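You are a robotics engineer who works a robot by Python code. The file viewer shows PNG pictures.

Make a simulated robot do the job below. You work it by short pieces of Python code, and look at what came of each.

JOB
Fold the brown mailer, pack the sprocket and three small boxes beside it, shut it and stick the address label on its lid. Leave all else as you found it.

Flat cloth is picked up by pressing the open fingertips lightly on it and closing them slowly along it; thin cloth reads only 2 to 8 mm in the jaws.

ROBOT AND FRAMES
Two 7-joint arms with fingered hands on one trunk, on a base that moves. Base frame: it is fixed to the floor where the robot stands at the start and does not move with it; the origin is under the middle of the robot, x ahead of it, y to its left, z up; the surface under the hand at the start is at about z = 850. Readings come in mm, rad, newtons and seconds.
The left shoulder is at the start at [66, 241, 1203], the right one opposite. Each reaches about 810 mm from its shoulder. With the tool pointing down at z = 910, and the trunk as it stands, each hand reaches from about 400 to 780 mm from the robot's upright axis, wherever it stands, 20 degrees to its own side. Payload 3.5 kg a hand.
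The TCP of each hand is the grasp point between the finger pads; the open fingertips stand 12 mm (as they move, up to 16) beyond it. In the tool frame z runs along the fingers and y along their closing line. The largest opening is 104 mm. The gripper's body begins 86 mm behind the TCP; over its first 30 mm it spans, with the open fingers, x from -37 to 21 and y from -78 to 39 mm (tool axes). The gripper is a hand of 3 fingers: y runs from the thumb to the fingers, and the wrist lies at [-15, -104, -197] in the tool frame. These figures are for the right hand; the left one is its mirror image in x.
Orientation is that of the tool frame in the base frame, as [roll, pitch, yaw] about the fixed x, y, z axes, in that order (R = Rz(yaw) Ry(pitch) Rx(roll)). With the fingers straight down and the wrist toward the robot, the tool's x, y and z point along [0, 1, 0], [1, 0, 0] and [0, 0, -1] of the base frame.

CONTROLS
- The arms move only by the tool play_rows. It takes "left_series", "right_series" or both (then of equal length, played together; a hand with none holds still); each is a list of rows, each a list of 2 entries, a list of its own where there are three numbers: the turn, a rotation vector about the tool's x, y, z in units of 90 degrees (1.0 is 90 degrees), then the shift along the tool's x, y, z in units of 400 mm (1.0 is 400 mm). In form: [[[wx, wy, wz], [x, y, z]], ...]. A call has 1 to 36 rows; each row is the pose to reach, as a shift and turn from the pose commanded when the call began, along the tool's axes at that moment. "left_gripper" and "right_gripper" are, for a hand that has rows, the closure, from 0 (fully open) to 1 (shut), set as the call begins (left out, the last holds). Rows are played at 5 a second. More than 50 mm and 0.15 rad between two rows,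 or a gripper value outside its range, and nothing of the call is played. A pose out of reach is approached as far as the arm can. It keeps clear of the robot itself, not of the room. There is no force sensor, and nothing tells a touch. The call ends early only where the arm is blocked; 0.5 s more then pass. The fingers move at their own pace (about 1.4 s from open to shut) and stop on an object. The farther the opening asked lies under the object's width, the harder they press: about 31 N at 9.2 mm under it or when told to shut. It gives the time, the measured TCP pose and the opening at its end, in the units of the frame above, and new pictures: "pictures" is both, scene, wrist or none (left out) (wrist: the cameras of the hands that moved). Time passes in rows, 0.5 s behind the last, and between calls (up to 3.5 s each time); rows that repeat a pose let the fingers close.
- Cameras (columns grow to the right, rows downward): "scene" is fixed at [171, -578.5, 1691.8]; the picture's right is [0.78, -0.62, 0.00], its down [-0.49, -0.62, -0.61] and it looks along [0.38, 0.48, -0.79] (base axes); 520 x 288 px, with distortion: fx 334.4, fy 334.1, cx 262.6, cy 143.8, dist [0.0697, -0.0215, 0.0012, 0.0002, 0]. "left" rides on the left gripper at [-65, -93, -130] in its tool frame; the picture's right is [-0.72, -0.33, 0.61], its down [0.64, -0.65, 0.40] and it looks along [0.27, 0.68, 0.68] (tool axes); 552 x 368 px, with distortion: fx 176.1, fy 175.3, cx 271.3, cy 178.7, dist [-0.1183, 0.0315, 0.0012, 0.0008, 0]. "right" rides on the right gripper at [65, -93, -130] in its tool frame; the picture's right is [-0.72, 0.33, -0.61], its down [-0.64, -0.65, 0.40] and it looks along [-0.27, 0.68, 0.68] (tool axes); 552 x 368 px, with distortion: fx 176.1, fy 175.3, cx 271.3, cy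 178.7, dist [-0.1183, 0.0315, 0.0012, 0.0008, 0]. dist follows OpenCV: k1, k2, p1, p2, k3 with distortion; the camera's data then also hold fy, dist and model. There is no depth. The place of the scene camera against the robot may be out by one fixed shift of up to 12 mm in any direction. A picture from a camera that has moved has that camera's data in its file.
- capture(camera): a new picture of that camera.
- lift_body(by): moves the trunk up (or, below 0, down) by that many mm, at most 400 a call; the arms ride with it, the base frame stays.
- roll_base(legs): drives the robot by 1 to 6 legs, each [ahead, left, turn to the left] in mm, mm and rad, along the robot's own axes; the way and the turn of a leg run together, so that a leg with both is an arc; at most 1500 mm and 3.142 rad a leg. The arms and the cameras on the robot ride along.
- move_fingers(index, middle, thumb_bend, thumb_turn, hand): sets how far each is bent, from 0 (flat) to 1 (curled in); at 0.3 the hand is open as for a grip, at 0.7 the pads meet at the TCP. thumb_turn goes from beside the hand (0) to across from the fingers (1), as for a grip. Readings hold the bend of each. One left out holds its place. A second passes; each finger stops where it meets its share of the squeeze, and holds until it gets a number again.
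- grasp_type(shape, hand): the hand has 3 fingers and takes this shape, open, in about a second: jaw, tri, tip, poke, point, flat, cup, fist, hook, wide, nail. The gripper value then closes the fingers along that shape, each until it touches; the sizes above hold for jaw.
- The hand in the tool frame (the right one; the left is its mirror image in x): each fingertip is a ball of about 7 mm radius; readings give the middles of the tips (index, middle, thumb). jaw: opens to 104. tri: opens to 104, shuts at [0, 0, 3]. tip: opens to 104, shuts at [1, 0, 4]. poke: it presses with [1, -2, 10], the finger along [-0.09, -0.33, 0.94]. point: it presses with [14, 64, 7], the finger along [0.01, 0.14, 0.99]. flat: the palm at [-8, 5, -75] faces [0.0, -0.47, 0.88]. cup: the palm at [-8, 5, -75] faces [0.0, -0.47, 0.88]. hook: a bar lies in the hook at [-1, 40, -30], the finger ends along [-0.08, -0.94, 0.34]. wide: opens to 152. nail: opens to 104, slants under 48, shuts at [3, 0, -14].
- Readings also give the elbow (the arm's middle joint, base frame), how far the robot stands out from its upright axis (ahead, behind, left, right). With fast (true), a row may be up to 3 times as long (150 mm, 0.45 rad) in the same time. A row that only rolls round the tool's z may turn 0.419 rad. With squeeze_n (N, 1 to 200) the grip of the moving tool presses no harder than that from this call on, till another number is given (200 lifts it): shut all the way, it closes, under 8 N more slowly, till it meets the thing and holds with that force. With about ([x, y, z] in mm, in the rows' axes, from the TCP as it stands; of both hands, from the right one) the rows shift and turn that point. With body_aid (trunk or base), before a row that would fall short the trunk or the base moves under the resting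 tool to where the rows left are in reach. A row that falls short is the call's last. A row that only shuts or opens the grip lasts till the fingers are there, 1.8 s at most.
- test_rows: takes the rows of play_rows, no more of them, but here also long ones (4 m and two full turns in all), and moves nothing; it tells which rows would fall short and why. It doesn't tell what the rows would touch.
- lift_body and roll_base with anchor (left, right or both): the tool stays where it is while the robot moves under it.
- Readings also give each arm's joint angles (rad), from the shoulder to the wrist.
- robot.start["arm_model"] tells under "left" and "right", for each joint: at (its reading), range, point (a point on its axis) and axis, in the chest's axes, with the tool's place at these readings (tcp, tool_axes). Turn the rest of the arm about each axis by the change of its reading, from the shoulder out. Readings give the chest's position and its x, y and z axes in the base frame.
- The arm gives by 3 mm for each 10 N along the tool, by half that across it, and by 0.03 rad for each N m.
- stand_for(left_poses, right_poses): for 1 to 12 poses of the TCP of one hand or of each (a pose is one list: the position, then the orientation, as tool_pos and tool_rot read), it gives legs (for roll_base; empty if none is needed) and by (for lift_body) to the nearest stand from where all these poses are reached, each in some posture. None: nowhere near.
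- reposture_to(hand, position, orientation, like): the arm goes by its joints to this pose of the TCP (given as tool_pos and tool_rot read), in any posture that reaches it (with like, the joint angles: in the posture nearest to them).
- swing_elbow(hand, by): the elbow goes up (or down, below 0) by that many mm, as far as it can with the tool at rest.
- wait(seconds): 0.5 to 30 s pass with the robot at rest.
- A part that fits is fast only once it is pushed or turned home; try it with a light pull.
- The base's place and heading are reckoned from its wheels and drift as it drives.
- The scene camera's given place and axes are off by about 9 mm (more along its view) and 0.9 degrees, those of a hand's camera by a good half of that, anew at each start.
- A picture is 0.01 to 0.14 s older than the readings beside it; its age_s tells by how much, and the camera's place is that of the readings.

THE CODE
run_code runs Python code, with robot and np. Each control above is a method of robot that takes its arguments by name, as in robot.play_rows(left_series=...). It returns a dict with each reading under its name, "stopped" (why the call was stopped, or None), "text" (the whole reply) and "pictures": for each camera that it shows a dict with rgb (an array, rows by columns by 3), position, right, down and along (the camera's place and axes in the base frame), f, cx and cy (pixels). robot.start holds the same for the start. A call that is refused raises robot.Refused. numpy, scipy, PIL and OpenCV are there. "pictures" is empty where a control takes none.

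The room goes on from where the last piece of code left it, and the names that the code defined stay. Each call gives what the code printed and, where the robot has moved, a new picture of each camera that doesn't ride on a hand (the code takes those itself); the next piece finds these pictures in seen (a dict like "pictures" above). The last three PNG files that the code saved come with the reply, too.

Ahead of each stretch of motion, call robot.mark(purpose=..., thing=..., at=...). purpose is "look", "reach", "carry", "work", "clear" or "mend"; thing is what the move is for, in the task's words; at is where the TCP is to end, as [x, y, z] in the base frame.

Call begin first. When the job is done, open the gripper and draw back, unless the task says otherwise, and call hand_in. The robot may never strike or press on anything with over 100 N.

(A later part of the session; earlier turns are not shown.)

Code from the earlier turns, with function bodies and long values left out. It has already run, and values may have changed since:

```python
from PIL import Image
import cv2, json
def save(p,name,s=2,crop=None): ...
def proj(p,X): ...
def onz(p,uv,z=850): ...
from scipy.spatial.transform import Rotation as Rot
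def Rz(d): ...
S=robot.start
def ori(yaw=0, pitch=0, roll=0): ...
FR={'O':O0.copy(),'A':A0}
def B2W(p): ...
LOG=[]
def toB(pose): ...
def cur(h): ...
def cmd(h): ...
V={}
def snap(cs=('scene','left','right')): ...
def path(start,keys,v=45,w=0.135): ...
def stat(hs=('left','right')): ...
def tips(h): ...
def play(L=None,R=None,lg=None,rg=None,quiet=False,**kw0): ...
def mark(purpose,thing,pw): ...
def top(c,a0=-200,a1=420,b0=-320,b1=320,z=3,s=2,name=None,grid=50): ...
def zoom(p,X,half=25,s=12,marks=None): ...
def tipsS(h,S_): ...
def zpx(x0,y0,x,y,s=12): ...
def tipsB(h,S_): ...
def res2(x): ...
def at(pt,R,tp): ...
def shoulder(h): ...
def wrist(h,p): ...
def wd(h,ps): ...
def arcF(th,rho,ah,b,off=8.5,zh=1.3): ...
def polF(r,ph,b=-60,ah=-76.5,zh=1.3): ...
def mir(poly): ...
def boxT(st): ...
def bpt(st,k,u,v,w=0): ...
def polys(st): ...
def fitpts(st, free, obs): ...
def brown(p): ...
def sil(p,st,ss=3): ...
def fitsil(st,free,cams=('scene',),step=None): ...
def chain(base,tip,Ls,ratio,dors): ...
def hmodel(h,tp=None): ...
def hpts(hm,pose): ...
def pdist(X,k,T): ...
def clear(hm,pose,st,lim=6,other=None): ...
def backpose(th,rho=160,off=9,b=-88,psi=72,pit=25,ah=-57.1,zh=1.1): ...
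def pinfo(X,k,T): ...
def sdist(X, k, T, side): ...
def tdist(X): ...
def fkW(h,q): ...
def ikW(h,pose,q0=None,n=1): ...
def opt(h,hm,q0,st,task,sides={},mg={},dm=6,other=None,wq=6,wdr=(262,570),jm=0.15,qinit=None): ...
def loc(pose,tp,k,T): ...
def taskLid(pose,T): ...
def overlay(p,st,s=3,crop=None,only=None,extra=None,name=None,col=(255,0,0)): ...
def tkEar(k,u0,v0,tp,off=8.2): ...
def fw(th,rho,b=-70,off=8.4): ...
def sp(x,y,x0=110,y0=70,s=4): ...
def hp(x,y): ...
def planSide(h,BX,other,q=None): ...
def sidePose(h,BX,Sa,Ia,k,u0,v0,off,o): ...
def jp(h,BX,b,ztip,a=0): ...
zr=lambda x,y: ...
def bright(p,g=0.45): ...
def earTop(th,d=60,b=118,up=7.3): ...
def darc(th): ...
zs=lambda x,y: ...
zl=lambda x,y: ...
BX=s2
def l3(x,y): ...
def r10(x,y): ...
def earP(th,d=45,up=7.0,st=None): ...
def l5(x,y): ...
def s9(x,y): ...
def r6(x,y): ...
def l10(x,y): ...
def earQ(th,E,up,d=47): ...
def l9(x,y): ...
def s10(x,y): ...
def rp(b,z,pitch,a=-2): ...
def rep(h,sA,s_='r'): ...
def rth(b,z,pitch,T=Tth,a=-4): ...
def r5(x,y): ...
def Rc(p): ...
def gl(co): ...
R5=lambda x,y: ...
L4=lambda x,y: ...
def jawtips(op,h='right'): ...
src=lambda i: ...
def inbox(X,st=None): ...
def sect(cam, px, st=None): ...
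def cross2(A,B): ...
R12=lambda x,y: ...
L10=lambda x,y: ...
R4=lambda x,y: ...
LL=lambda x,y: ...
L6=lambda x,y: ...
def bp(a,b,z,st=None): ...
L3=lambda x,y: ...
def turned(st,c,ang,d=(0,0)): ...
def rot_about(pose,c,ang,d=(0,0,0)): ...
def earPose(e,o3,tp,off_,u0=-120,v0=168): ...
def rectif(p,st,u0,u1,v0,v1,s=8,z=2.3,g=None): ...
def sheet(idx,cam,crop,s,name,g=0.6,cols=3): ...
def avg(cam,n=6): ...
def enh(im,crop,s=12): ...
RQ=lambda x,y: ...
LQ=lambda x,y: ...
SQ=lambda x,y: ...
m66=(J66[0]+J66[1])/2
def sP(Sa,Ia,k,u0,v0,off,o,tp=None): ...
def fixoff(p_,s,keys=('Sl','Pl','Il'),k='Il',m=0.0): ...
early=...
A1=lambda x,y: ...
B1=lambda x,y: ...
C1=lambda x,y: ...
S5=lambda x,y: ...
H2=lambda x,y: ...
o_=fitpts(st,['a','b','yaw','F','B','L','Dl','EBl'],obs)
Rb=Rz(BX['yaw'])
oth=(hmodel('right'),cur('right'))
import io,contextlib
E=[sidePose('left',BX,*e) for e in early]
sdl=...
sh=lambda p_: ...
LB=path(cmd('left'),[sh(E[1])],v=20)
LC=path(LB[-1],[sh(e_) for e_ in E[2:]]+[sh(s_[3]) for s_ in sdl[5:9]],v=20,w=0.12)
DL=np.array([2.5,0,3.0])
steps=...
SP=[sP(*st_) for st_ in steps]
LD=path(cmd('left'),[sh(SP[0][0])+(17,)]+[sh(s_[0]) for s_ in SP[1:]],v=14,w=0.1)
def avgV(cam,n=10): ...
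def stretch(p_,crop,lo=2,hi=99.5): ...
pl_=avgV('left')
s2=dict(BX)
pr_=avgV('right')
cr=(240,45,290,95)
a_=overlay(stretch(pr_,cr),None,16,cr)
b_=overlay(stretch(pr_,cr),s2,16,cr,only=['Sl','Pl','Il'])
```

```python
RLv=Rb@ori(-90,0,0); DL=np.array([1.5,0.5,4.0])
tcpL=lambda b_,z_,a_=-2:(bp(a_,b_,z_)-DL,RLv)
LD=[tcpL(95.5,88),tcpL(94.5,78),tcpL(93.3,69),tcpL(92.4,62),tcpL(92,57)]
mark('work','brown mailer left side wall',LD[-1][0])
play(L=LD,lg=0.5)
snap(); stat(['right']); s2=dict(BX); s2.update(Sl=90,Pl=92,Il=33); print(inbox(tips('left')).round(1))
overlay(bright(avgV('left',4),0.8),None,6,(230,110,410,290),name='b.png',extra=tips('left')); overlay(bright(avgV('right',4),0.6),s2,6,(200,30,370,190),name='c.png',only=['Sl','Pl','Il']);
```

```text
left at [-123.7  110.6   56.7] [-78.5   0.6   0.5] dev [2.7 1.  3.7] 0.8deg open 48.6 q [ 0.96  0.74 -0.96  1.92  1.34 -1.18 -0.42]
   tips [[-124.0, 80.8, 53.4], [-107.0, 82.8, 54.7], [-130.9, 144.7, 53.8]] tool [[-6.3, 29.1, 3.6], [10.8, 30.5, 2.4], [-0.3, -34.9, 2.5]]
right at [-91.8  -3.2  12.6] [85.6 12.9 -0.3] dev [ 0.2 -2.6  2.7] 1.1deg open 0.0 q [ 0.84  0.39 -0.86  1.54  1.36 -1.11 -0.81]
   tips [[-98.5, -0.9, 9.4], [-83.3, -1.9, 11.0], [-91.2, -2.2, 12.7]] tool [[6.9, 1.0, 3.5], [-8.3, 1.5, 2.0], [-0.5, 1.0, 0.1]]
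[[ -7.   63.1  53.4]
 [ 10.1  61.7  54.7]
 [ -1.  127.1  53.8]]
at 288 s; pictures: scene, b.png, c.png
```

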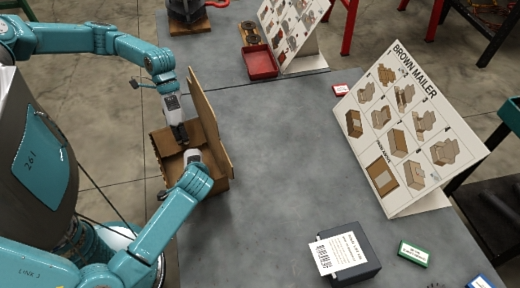

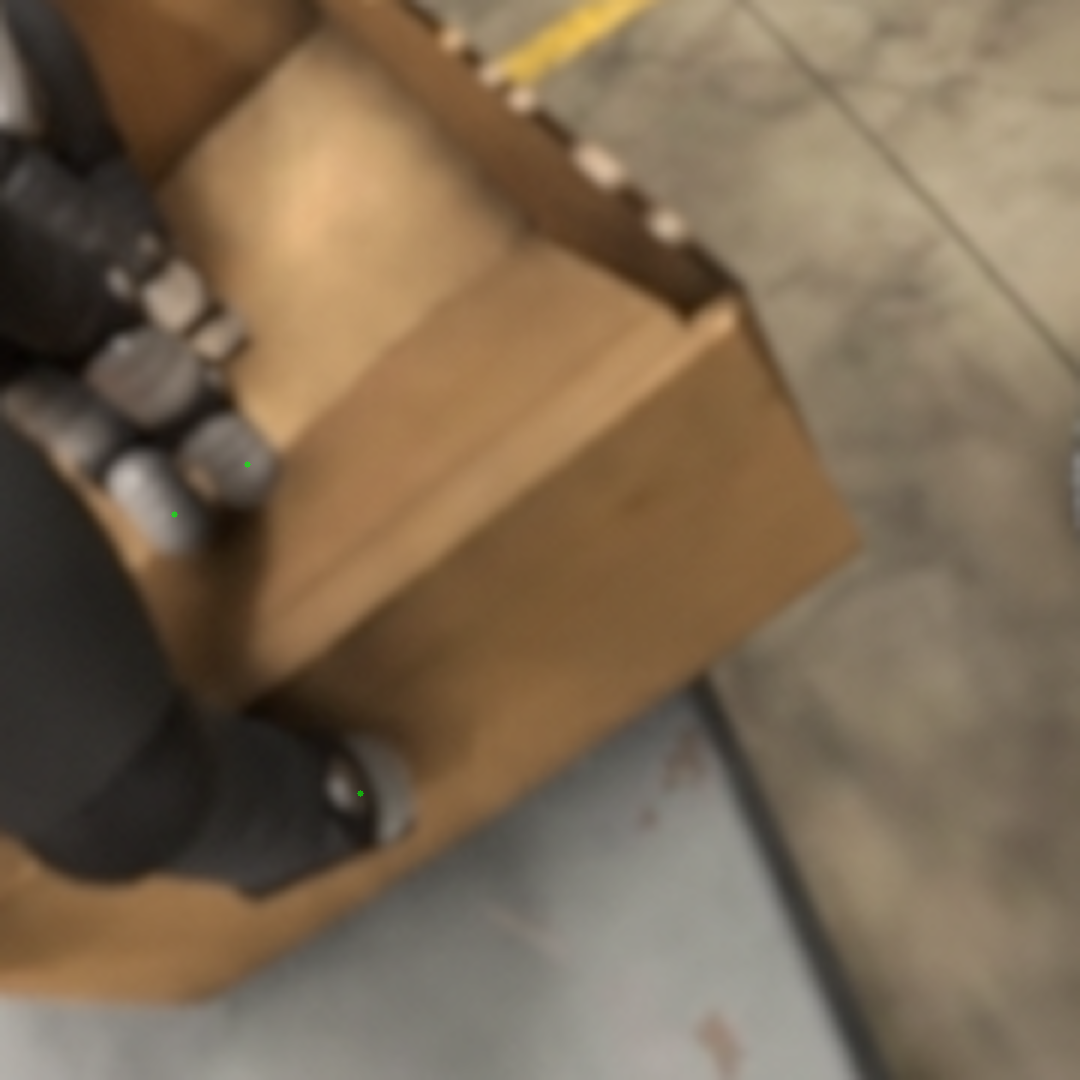

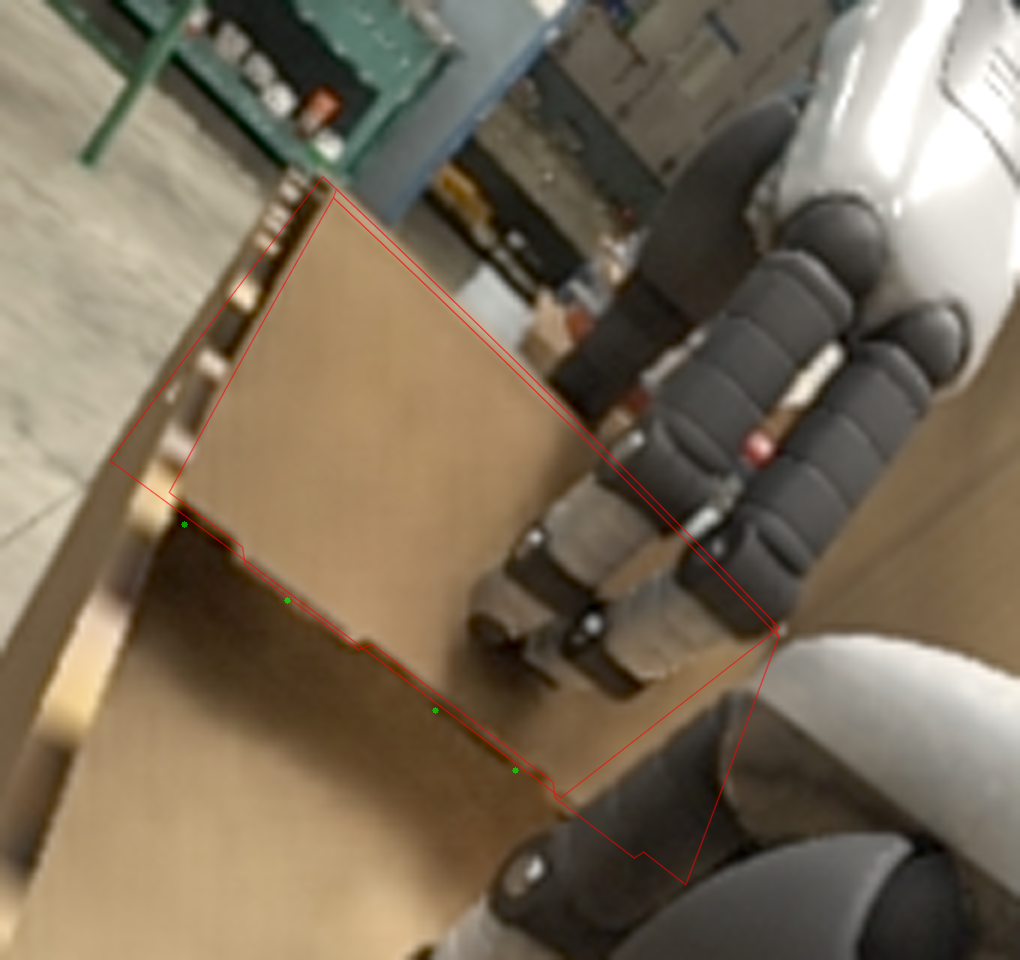

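```python
pl_=avgV('left',12); cr=(310,135,370,195)
def realfold(Sa,Pa,Ia,u=-74,sg=1,b0=116.85,z0=2.3,W=79.,Sp=5.7,Ln=78.1,t=2.3):
    # section of the fold with hinges on the inner surface; returns box-frame outline points (b,z) inner and outer
    d=lambda a_:np.array([np.cos(np.radians(a_)),np.sin(np.radians(a_))]); nn=lambda a_:np.array([np.sin(np.radians(a_)),-np.cos(np.radians(a_))])
    H0=np.array([b0,z0]); H1=H0+W*d(Sa); H2=H1+Sp*d(Sa+Pa); H3=H2+Ln*d(Sa+Pa+Ia)
    return [(H0,H1,nn(Sa)*t),(H1,H2,nn(Sa+Pa)*t),(H2,H3,nn(Sa+Pa+Ia)*t)]
def drawfold(p_,cr,s,Sa,Pa,Ia,col,im):
    for j,(h0,h1,n_) in enumerate(realfold(Sa,Pa,Ia)):
        u0,u1=[(-77.5,-77.5),(-74,-74),(-74,-70.5)][j]
        pts_=[(u0,*h0),(u1,*h1),(u1,*(h1+n_)),(u0,*(h0+n_)),(u0,*h0)]
        X=np.array([bp(a_,b_,z_) for a_,b_,z_ in pts_]); px=(proj(p_,X)-cr[:2]+0.5)*s
        cv2.polylines(im,[px.astype(np.int32)],False,col,1)
        X=np.array([bp(u0,*(h0+n_)),bp(-20,*(h0+n_)),bp(-20,*(h1+n_)),bp(u1,*(h1+n_))]); px=(proj(p_,X)-cr[:2]+0.5)*s
        cv2.polylines(im,[px.astype(np.int32)],False,col,1)
    return im
base_=overlay(stretch(pl_,cr,10,97),None,12,cr); base_=np.array(base_)
ims=[base_,drawfold(pl_,cr,12,90,92,33,(255,0,0),base_.copy()),drawfold(pl_,cr,12,90,122,0,(255,0,0),base_.copy())]
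Image.fromarray(np.hstack(ims)).save('a.png')
```

```text
at 288 s; pictures: none, as the robot has not moved
```

```python
Image.fromarray(np.hstack(ims)).save('cmp.png'); print(np.hstack(ims).shape)
import os; print(os.getcwd())
```

```text
(720, 2160, 3)
/workdir/runs/start0
at 288 s; pictures: none, as the robot has not moved
```

```python
Image.fromarray(np.hstack(ims[1:])).save('a.png'); Image.fromarray(ims[0]).save('b.png')
```

```text
at 288 s; pictures: a.png, b.png
```

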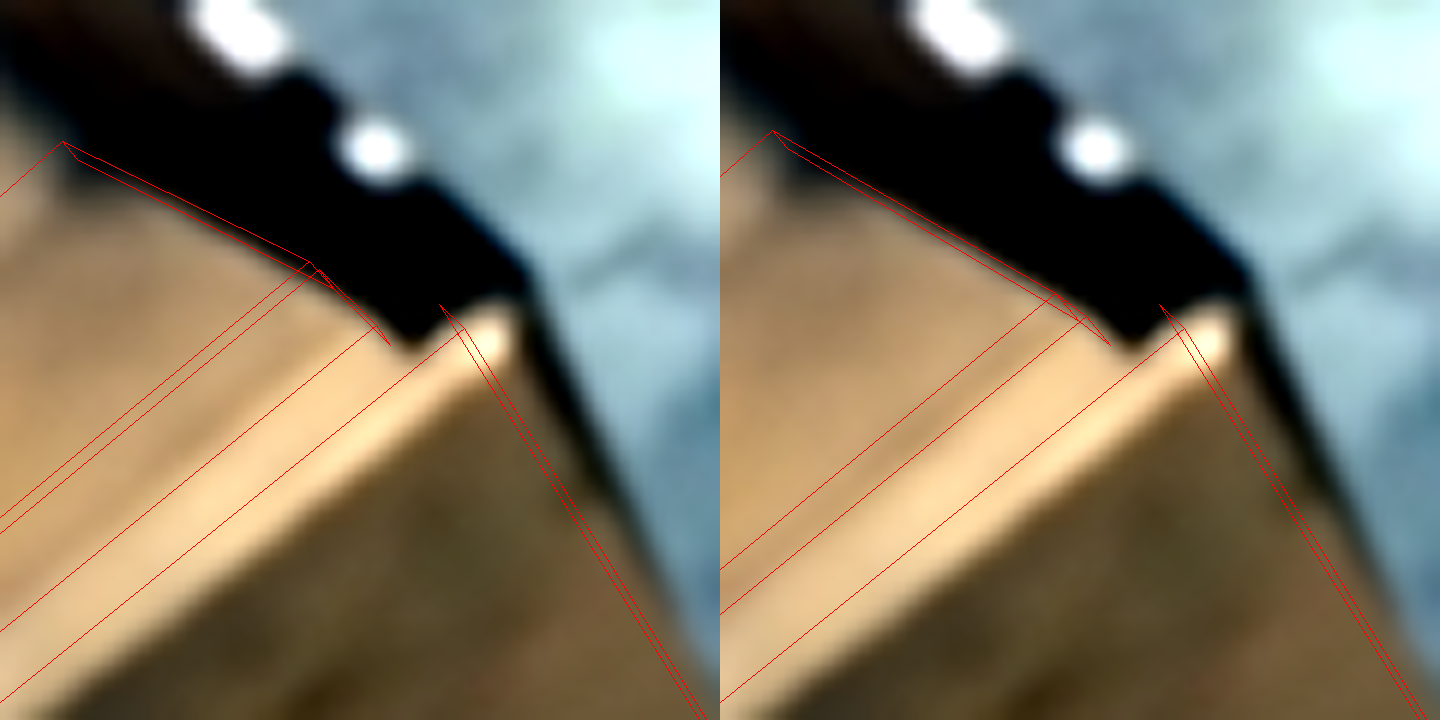

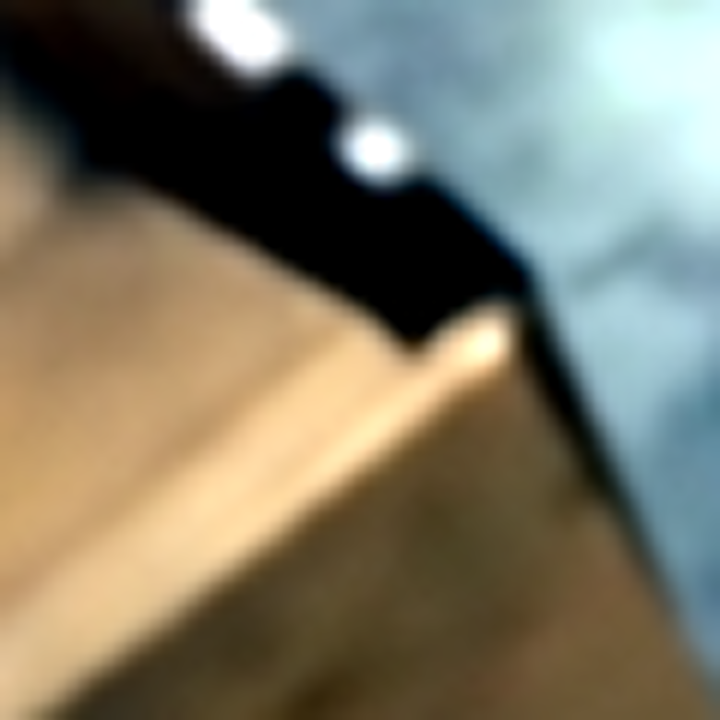

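```python
DL=np.array([2.5,1.0,3.7])
LD=[tcpL(95,50),tcpL(97.5,44),tcpL(99,39)]
mark('work','brown mailer left side wall',tcpL(114.5,24)[0])
play(L=LD,lg=0.64)
print(inbox(tips('left')).round(1))
snap(['right']); s2.update(Pl=92,Il=57); overlay(bright(V['right'],0.6),s2,5,(200,30,370,190),name='a.png',only=['Sl','Pl','Il']);
if abs(cur('left')[0][2]-39)<4:
    play(L=[tcpL(102.5,34),tcpL(105,31),tcpL(106.5,28.5)],lg=0.78)
snap(); stat(['right']); s2.update(Pl=92,Il=73); print(inbox(tips('left')).round(1))
overlay(bright(avgV('left',4),0.8),None,6,(230,110,410,290),name='b.png',extra=tips('left')); overlay(bright(avgV('right',4),0.6),s2,6,(200,30,370,190),name='c.png',only=['Sl','Pl','Il']);
```

```text
left at [-126.7  119.3   39.8] [-78.6   0.4   0.8] dev [2.1 3.4 4.5] 0.9deg open 36.5 q [ 0.92  0.75 -0.97  1.91  1.33 -1.15 -0.45]
   tips [[-128.3, 98.8, 37.5], [-111.4, 99.4, 36.9], [-131.8, 144.5, 37.6]] tool [[-5.6, 19.7, 2.4], [11.0, 22.5, 3.2], [0.0, -25.7, 2.0]]
[[ -7.5  81.7  37.5]
 [  9.1  78.9  36.9]
 [ -1.9 127.1  37.6]]
left at [-127.6  125.1   30.3] [-78.6   0.5   0.7] dev [2.7 1.8 5.5] 0.8deg open 29.7 q [ 0.9   0.77 -0.97  1.9   1.33 -1.13 -0.48]
   tips [[-128.6, 107.7, 28.8], [-113.7, 110.2, 28.4], [-131.4, 144.7, 28.0]] tool [[-4.4, 16.8, 1.6], [10.7, 17.3, 2.2], [0.2, -20.0, 2.1]]
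right at [-91.8  -3.1  12.6] [85.4 13.  -0.5] dev [ 0.1 -2.5  2.7] 1.2deg open 0.0 q [ 0.84  0.39 -0.86  1.54  1.36 -1.11 -0.81]
   tips [[-98.5, -0.8, 9.4], [-83.4, -1.9, 11.1], [-91.2, -2.2, 12.7]] tool [[6.9, 1.0, 3.5], [-8.3, 1.5, 2.0], [-0.5, 1.0, 0.1]]
[[ -6.1  90.5  28.8]
 [  9.   90.   28.4]
 [ -1.4 127.3  28. ]]
at 291 s; pictures: scene, a.png, b.png, c.png
```

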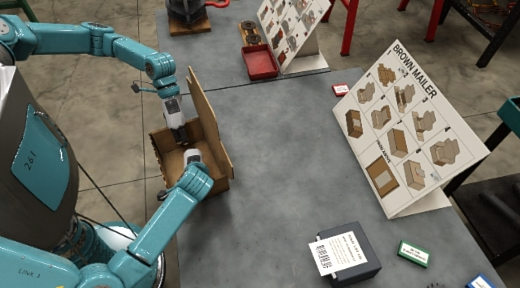

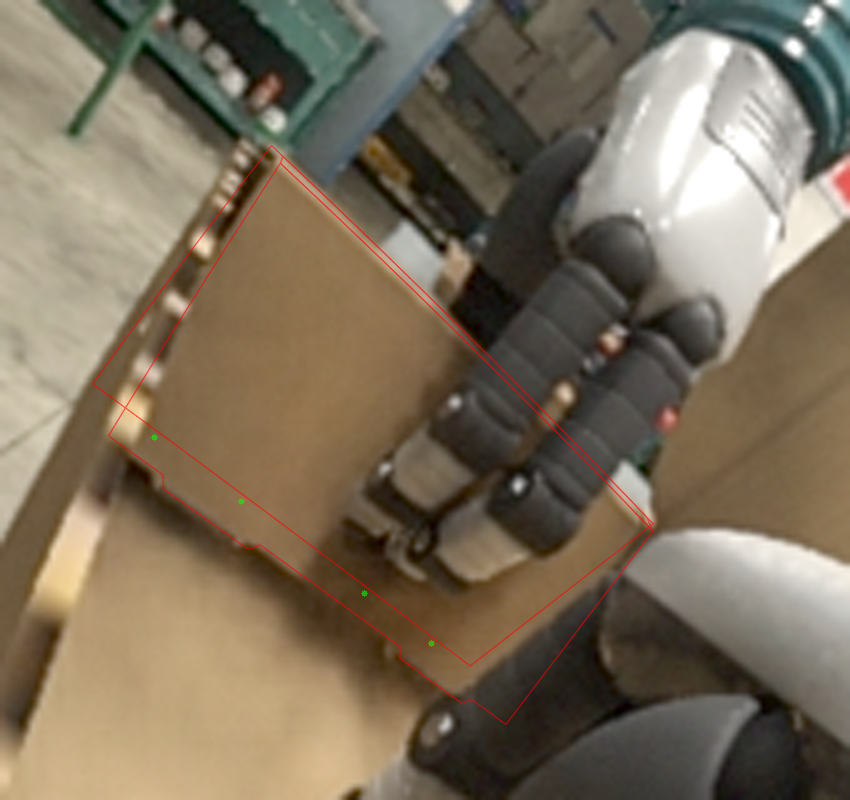

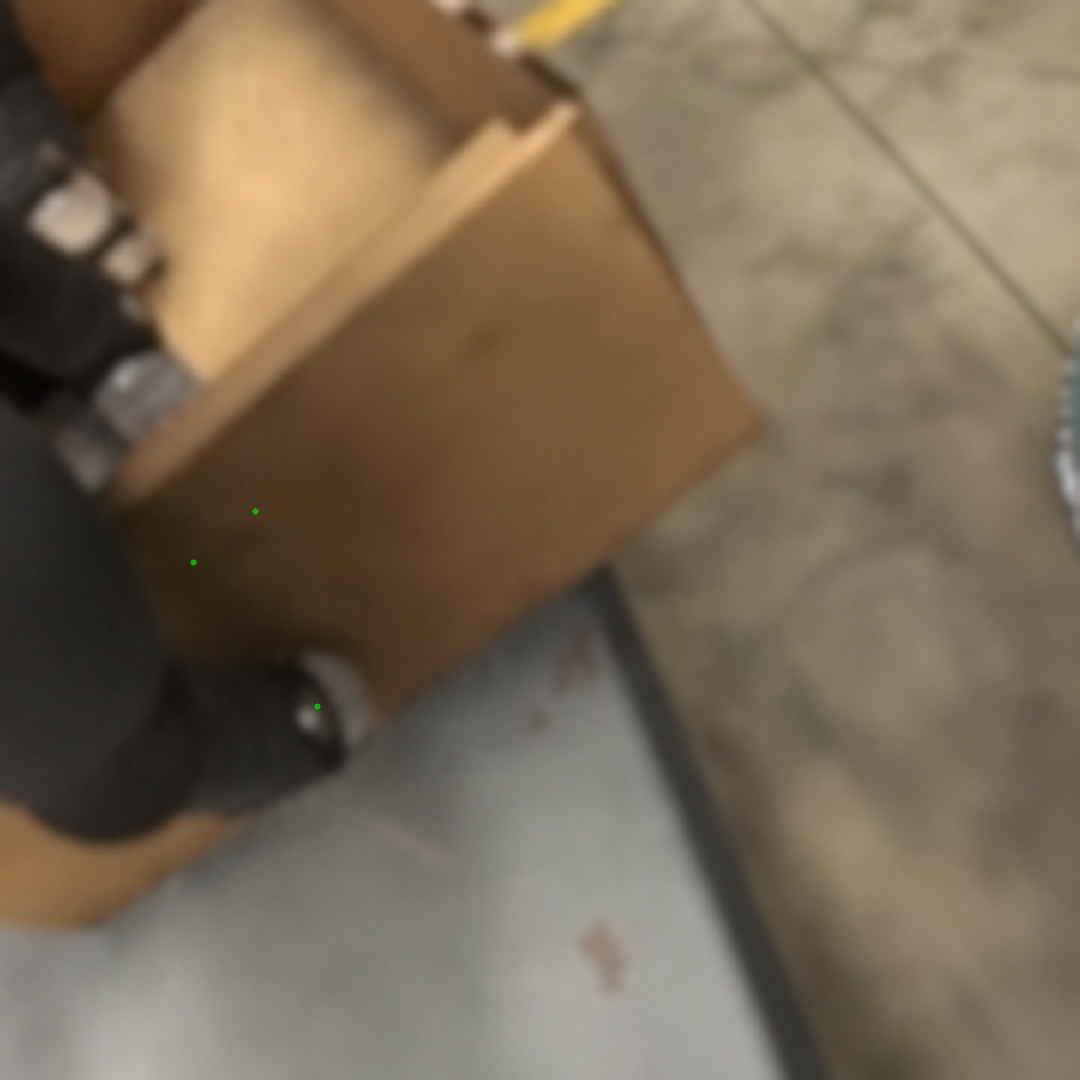

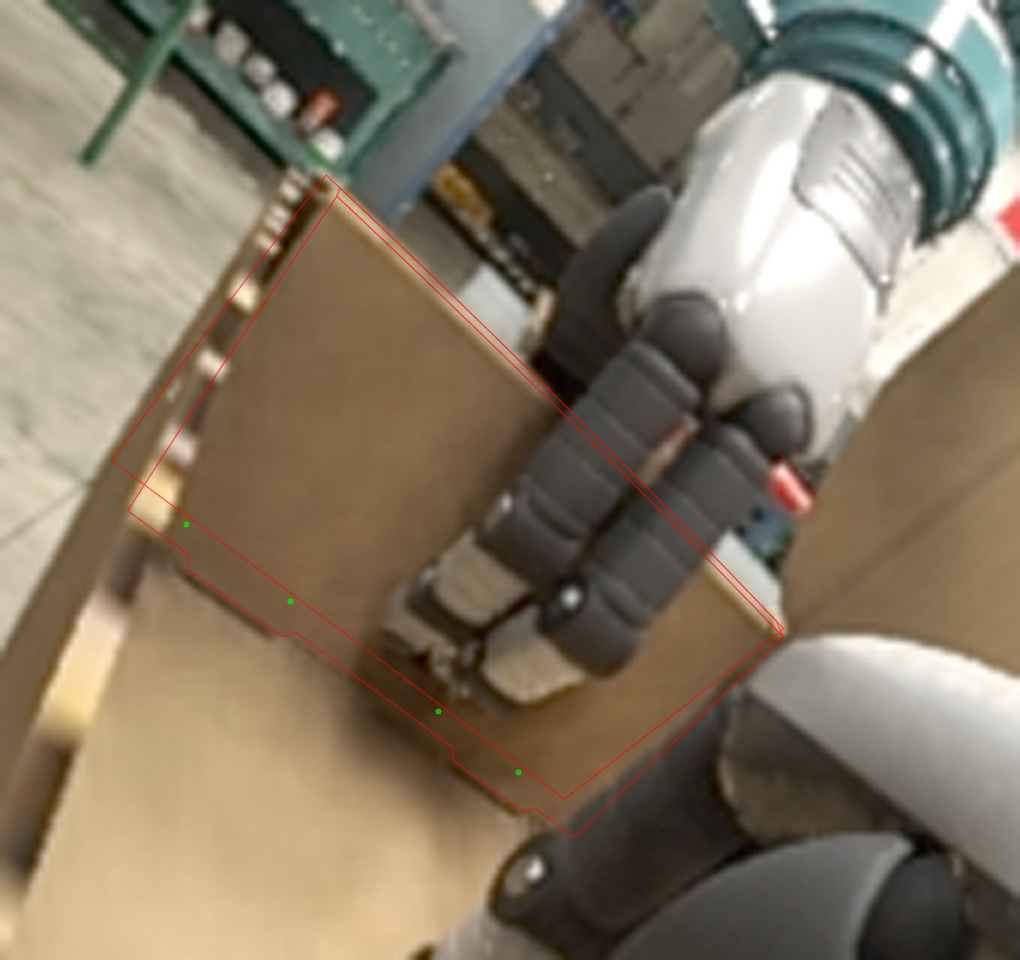

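```python
mark('work','mailer: lock the left side wall tabs',tcpL(115,24)[0])
play(L=[tcpL(110,26.5),tcpL(113,25),tcpL(115,24),tcpL(115.5,24)],lg=0.95,squeeze_n=28)
snap(); stat(['right']); s2.update(Pl=90,Il=90); print(inbox(tips('left')).round(1))
overlay(bright(avgV('left',4),0.8),None,6,(230,110,410,290),name='b.png',extra=tips('left')); overlay(bright(avgV('right',6),0.6),None,7,(210,40,350,190),name='c.png',extra=[bp(a_,109.5,2.3) for a_ in (-56,-25,25,56)]);
```

```text
left at [-128.5  128.5   30.2] [-78.7   1.5   0.9] dev [ 3.6 -3.5  9.9] 1.8deg open 23.5 q [ 0.88  0.79 -0.96  1.91  1.35 -1.11 -0.51]
   tips [[-130.5, 110.7, 27.6], [-114.6, 113.0, 27.7], [-131.9, 144.2, 27.9]] tool [[-5.5, 17.0, 3.0], [10.5, 17.9, 3.1], [-0.3, -16.1, 1.9]]
right at [-91.9  -3.2  12.6] [85.5 13.  -0.2] dev [ 0.1 -2.6  2.7] 1.0deg open 0.0 q [ 0.84  0.39 -0.86  1.54  1.37 -1.11 -0.82]
   tips [[-98.6, -0.9, 9.4], [-83.4, -2.0, 11.0], [-91.0, -1.6, 13.7]] tool [[6.9, 1.0, 3.5], [-8.3, 1.5, 2.0], [-0.7, 1.9, -0.7]]
[[ -7.3  93.8  27.6]
 [  8.6  92.8  27.7]
 [ -2.  126.9  27.9]]
at 291 s; pictures: scene, b.png, c.png
```

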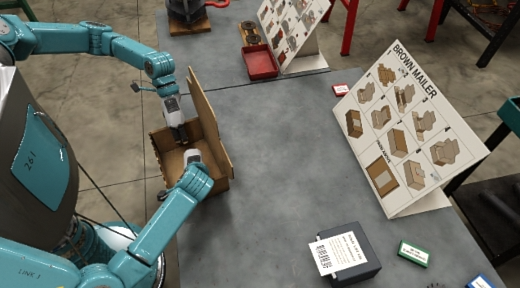

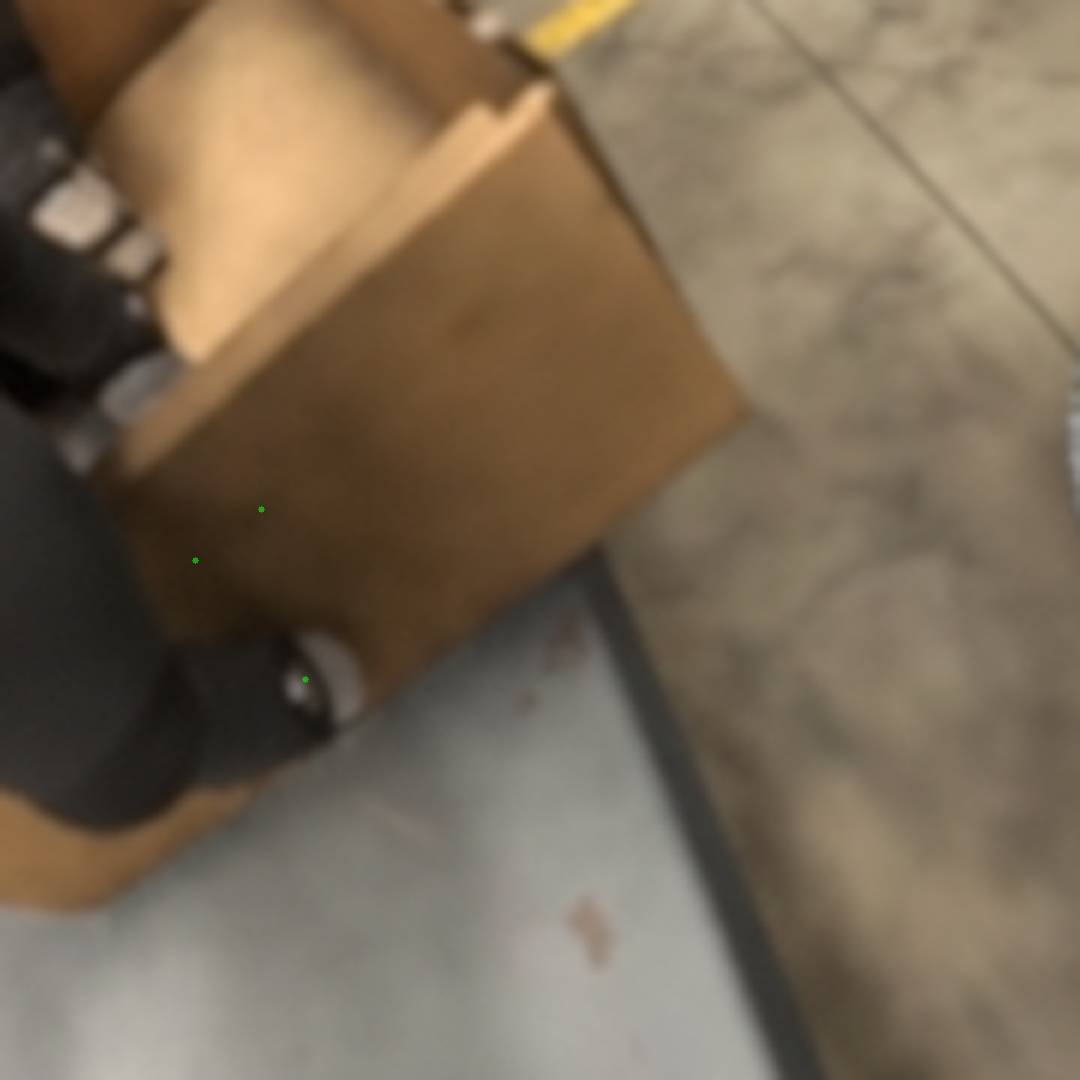

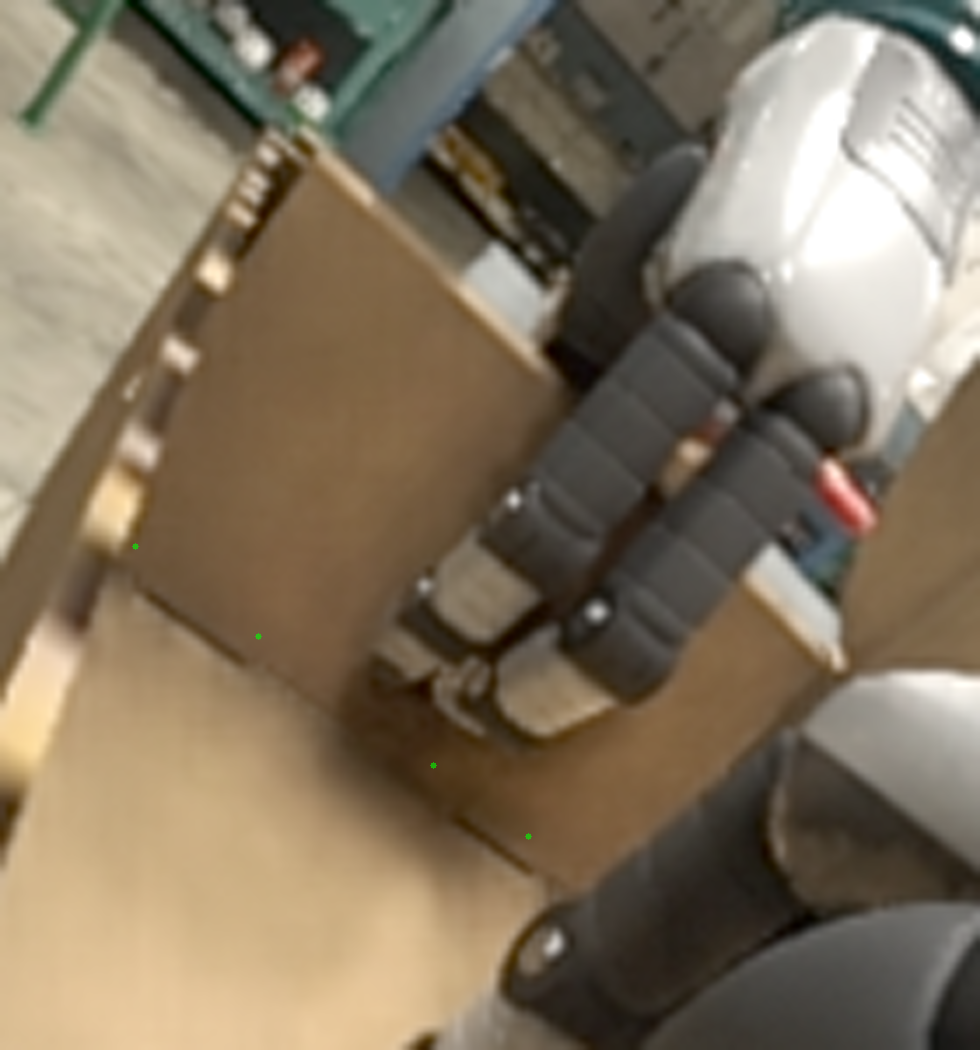

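```python
RL5=lambda p_:Rb@ori(-90,p_,0)
tcp2=lambda b_,z_,p_:(bp(-2,b_,z_)-DL,RL5(p_))
play(L=[tcp2(114.5,28,2),tcp2(114.5,30.5,4.5),tcp2(115,31,7),tcp2(115,31,8)],lg=0.93,squeeze_n=45)
snap(); stat(['right']); print(inbox(tips('left')).round(1))
overlay(bright(avgV('left',4),0.8),None,6,(230,110,410,290),name='b.png',extra=tips('left')); overlay(bright(avgV('right',6),0.6),None,7,(210,40,350,190),name='c.png',extra=[bp(a_,109.5,2.3) for a_ in (-56,-25,25,56)]);
```

```text
left at [-128.3  135.    29.2] [-78.2   8.    0.7] dev [3.7 3.4 1.9] 0.7deg open 14.5 q [ 0.8   0.85 -0.9   1.91  1.45 -1.   -0.62]
   tips [[-133.7, 125.2, 28.8], [-116.7, 127.3, 29.6], [-131.4, 144.4, 27.6]] tool [[-7.3, 8.3, 1.5], [9.8, 9.8, 1.1], [-1.2, -10.0, 0.2]]
right at [-91.8  -3.   12.6] [85.5 12.9 -0.2] dev [ 0.2 -2.3  2.7] 1.1deg open 0.0 q [ 0.84  0.39 -0.86  1.54  1.36 -1.11 -0.81]
   tips [[-98.5, -0.7, 9.4], [-83.3, -1.7, 11.0], [-90.9, -1.3, 13.7]] tool [[6.9, 1.0, 3.5], [-8.3, 1.5, 2.0], [-0.7, 1.9, -0.7]]
[[ -7.6 108.6  28.8]
 [  9.5 107.3  29.6]
 [ -1.5 127.   27.6]]
at 293 s; pictures: scene, b.png, c.png
```

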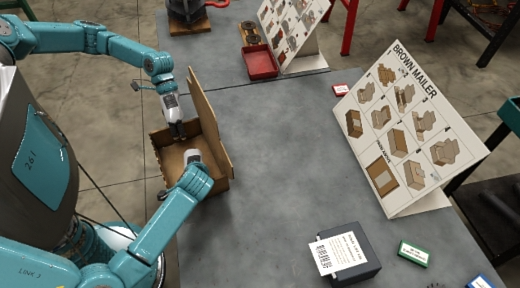

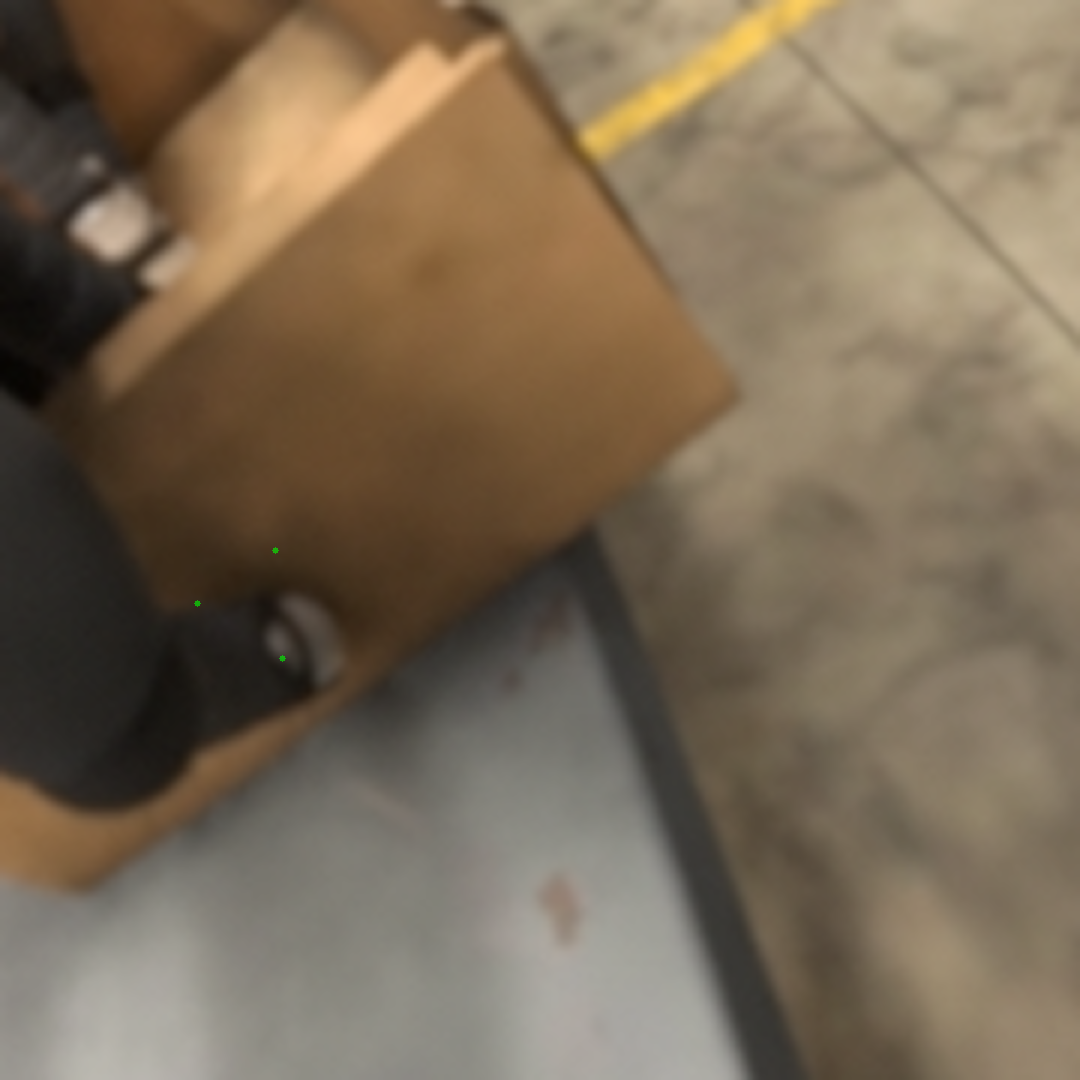

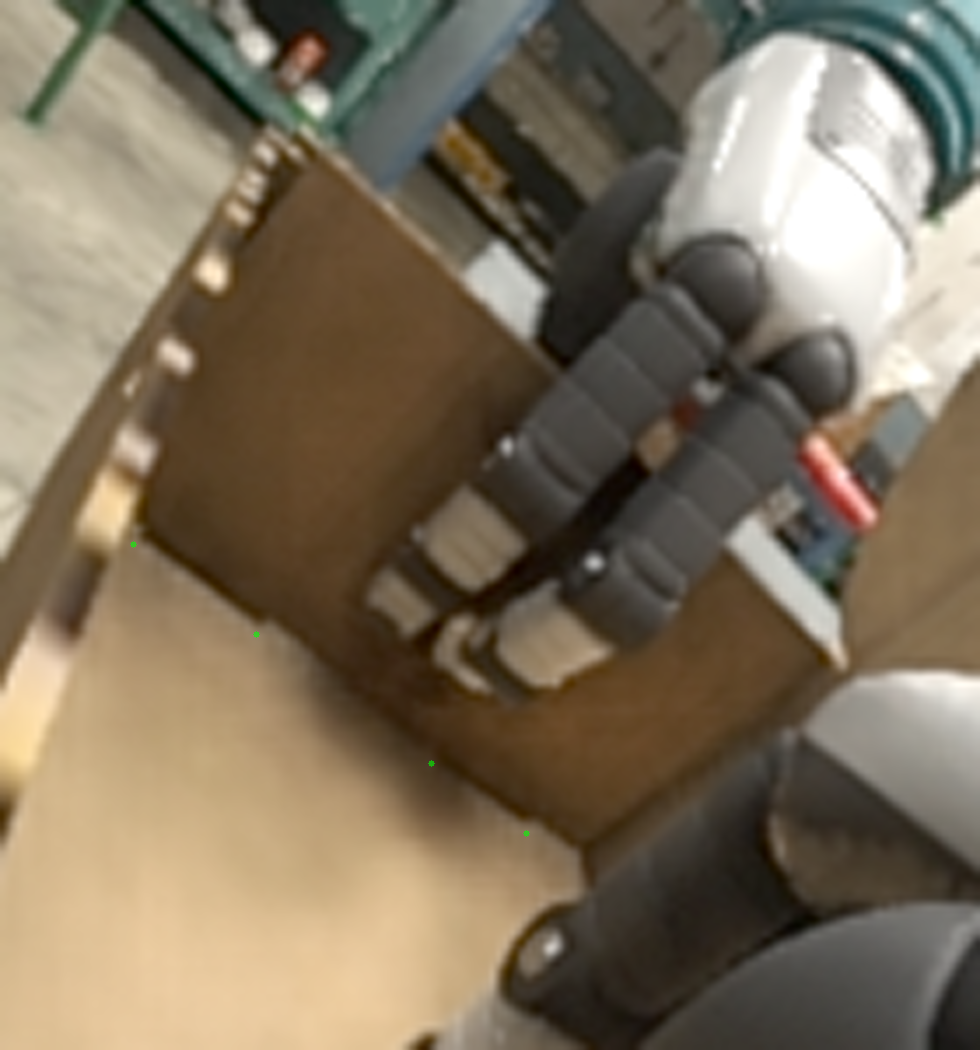

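```python
pr_=avgV('right',16); CQ=lambda x,y:(210+x/7-0.5,40+y/7-0.5)
for nm,px in (('stuck',(150,594)),('stuck',(245,667)),('stuck',(458,819)),('stuck',(528,873)),('now',(140,537)),('now',(262,624)),('now',(430,760)),('now',(524,822)),('corner',(584,852))):
    print(nm,inbox(onz(pr_,CQ(*px),2.3)).round(1))
n=len(LOG)-1
i0=[i for i in range(len(LOG)) if abs(LOG[i][1]['clock']-281)<1][0]
cr=(222,105,302,175)
def st_(p_): return np.array(overlay(stretch(p_,cr,1,99),None,11,cr))
Image.fromarray(np.hstack([st_(LOG[i0][3]['right']),st_(pr_)])).save('a.png')
pl_=avgV('left',8); cr=(280,105,330,145)
Image.fromarray(np.hstack([np.array(overlay(stretch(p_,c_),None,16,c_)) for p_,c_ in ((LOG[n-1][3]['left'],(290,113,340,153)),(pl_,cr))])).save('b.png')
```

```text
stuck [[-49.7  96.4   2.3]]
stuck [[-26.4  94.6   2.3]]
stuck [[32.6 95.   2.3]]
stuck [[54.7 93.8  2.3]]
now [[-55.4 114.    2.3]]
now [[-24.2 115.    2.3]]
now [[ 24.5 110.3   2.3]]
now [[ 55.5 113.7   2.3]]
corner [[ 78.2 120.7   2.3]]
at 293 s; pictures: a.png, b.png
```

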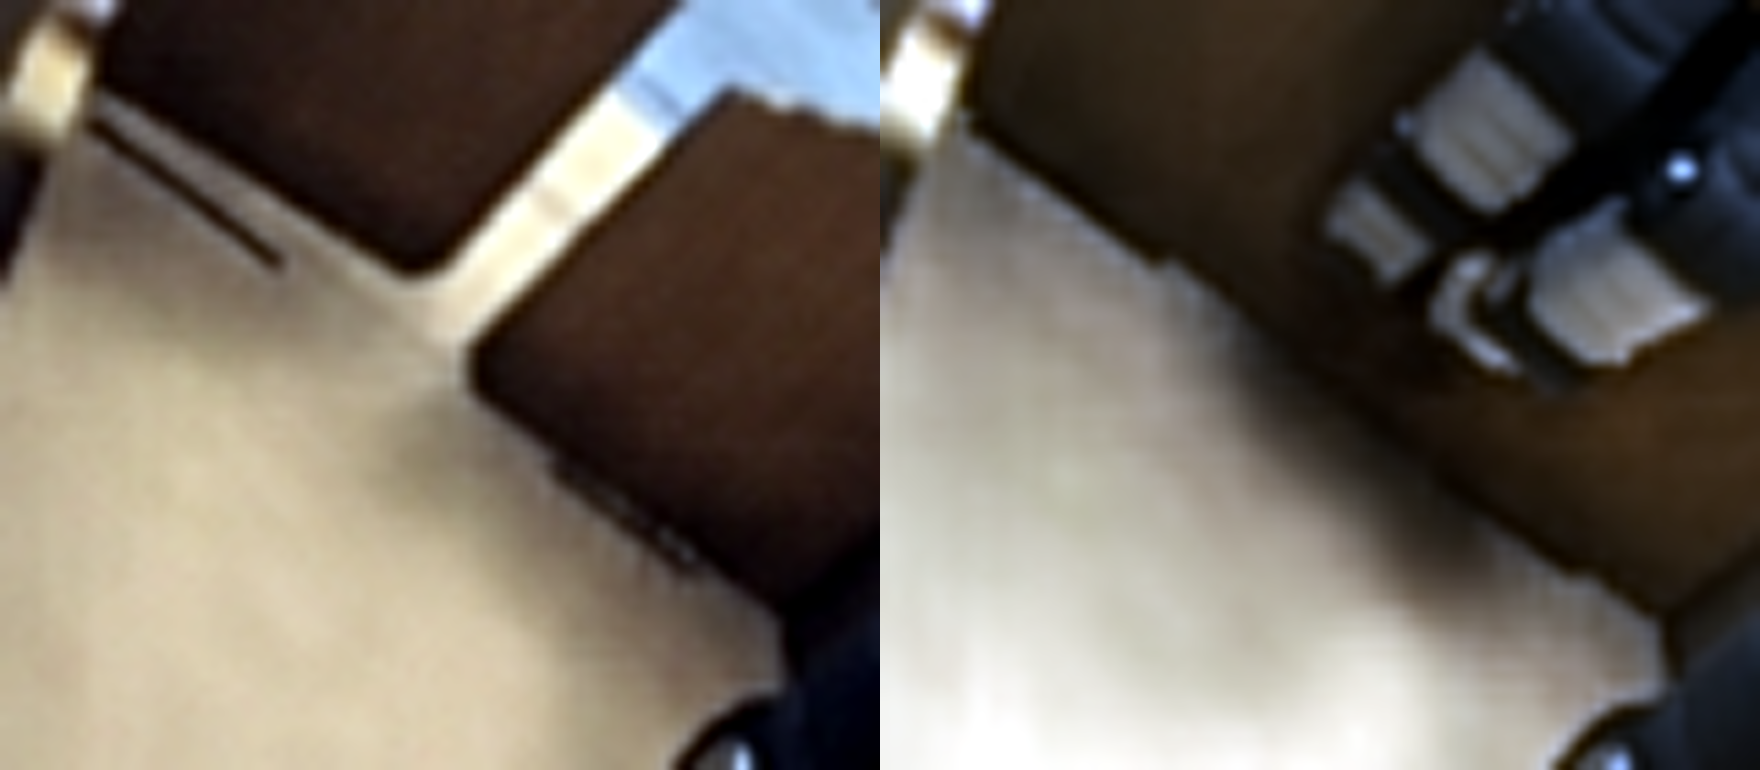

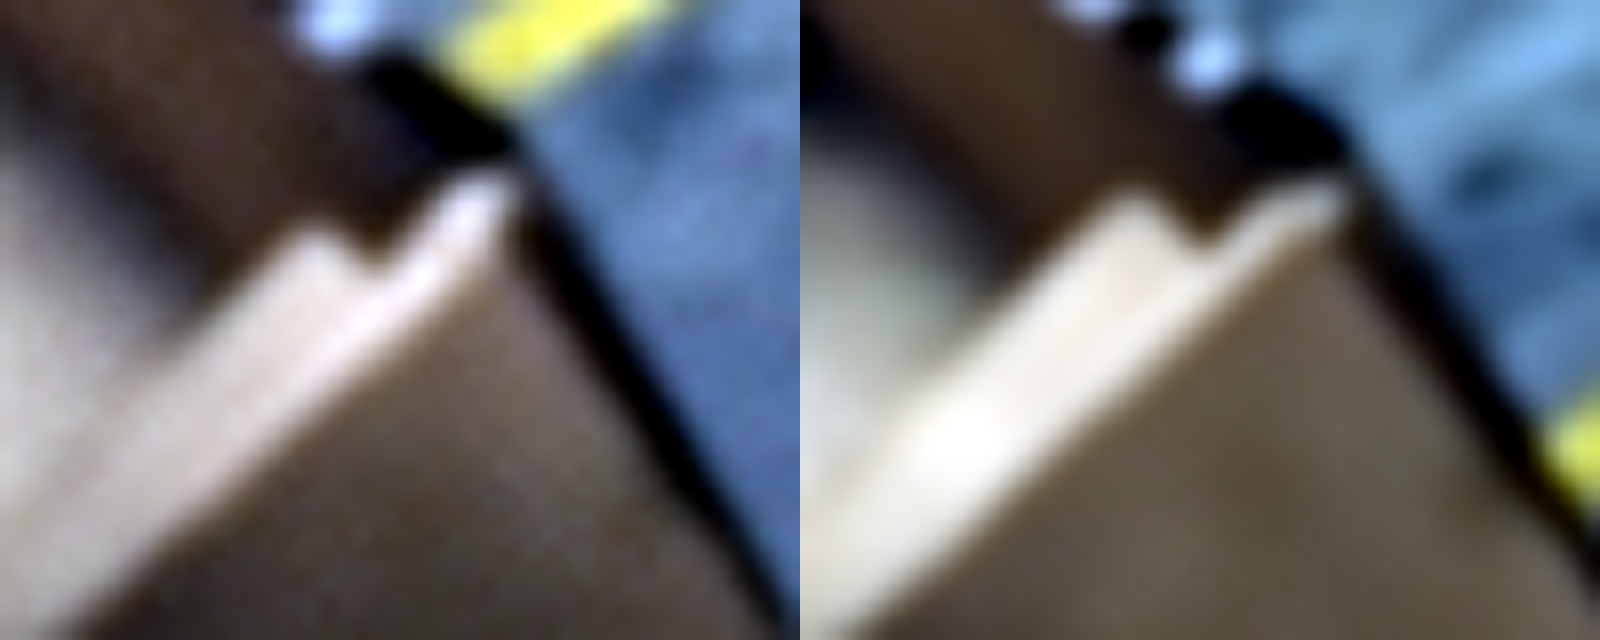

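```python
def rpyB(pose):
    p_,R_=toB(pose); e=Rot.from_matrix(R_).as_euler('xyz'); return [float(x) for x in np.r_[p_,e]]
def standW(r):
    x,y,h=S['robot x, y, heading']; p_=np.array([x,y]); 
    for ah,le,tu in r.get('legs') or []:
        if abs(tu)<1e-6: d=np.array([ah,le])
        else: d=np.array([[np.sin(tu),-(1-np.cos(tu))],[1-np.cos(tu),np.sin(tu)]])@np.array([ah,le])/tu
        p_=p_+Rz(np.degrees(h))[:2,:2]@d; h+=tu
    return B2W([*p_,850])[:2].round(),round(np.degrees(h)-FR['A'],1),r.get('by')
print(standW({}))
for nm,kw in (('blue',dict(right_poses=[rpyB(((520,-484,15),ori(0,0,0)))])),('blue30',dict(right_poses=[rpyB(((520,-484,15),ori(-10,25,0)))])),('spr',dict(right_poses=[rpyB(((404,-471,8),ori(0,0,0)))])),('red',dict(left_poses=[rpyB(((472,247,12),ori(0,0,0)))]))):
    r=robot.stand_for(**kw); print(nm,r['text'][:300].replace('\n','; '),standW(r))
top('scene',-250,750,-750,450,0,0.9,'a.png',100)
save(V['scene'],'b.png',s=6,crop=(290,200,520,288))
save(robot.start['pictures']['scene'],'c.png',2)
```

```text
(array([-567.,   10.]), np.float64(-0.8), None)
blue legs: [[300.0, -300.0, 0.0], [0.0, 0.0, 0.524]]; by: 0.0 (array([-272., -294.]), np.float64(29.2), 0.0)
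blue30 legs: [[300.0, -300.0, 0.0], [0.0, 0.0, 0.524]]; by: 0.0 (array([-272., -294.]), np.float64(29.2), 0.0)
spr legs: [[300.0, -300.0, 0.0], [0.0, 0.0, 0.262]]; by: 0.0 (array([-272., -294.]), np.float64(14.2), 0.0)
red legs: [[150.0, 300.0, 0.0], [0.0, 0.0, -1.047]]; by: -200.0 (array([-413.,  308.]), np.float64(-60.8), -200.0)
at 293 s; pictures: scene, a.png, b.png, c.png
```

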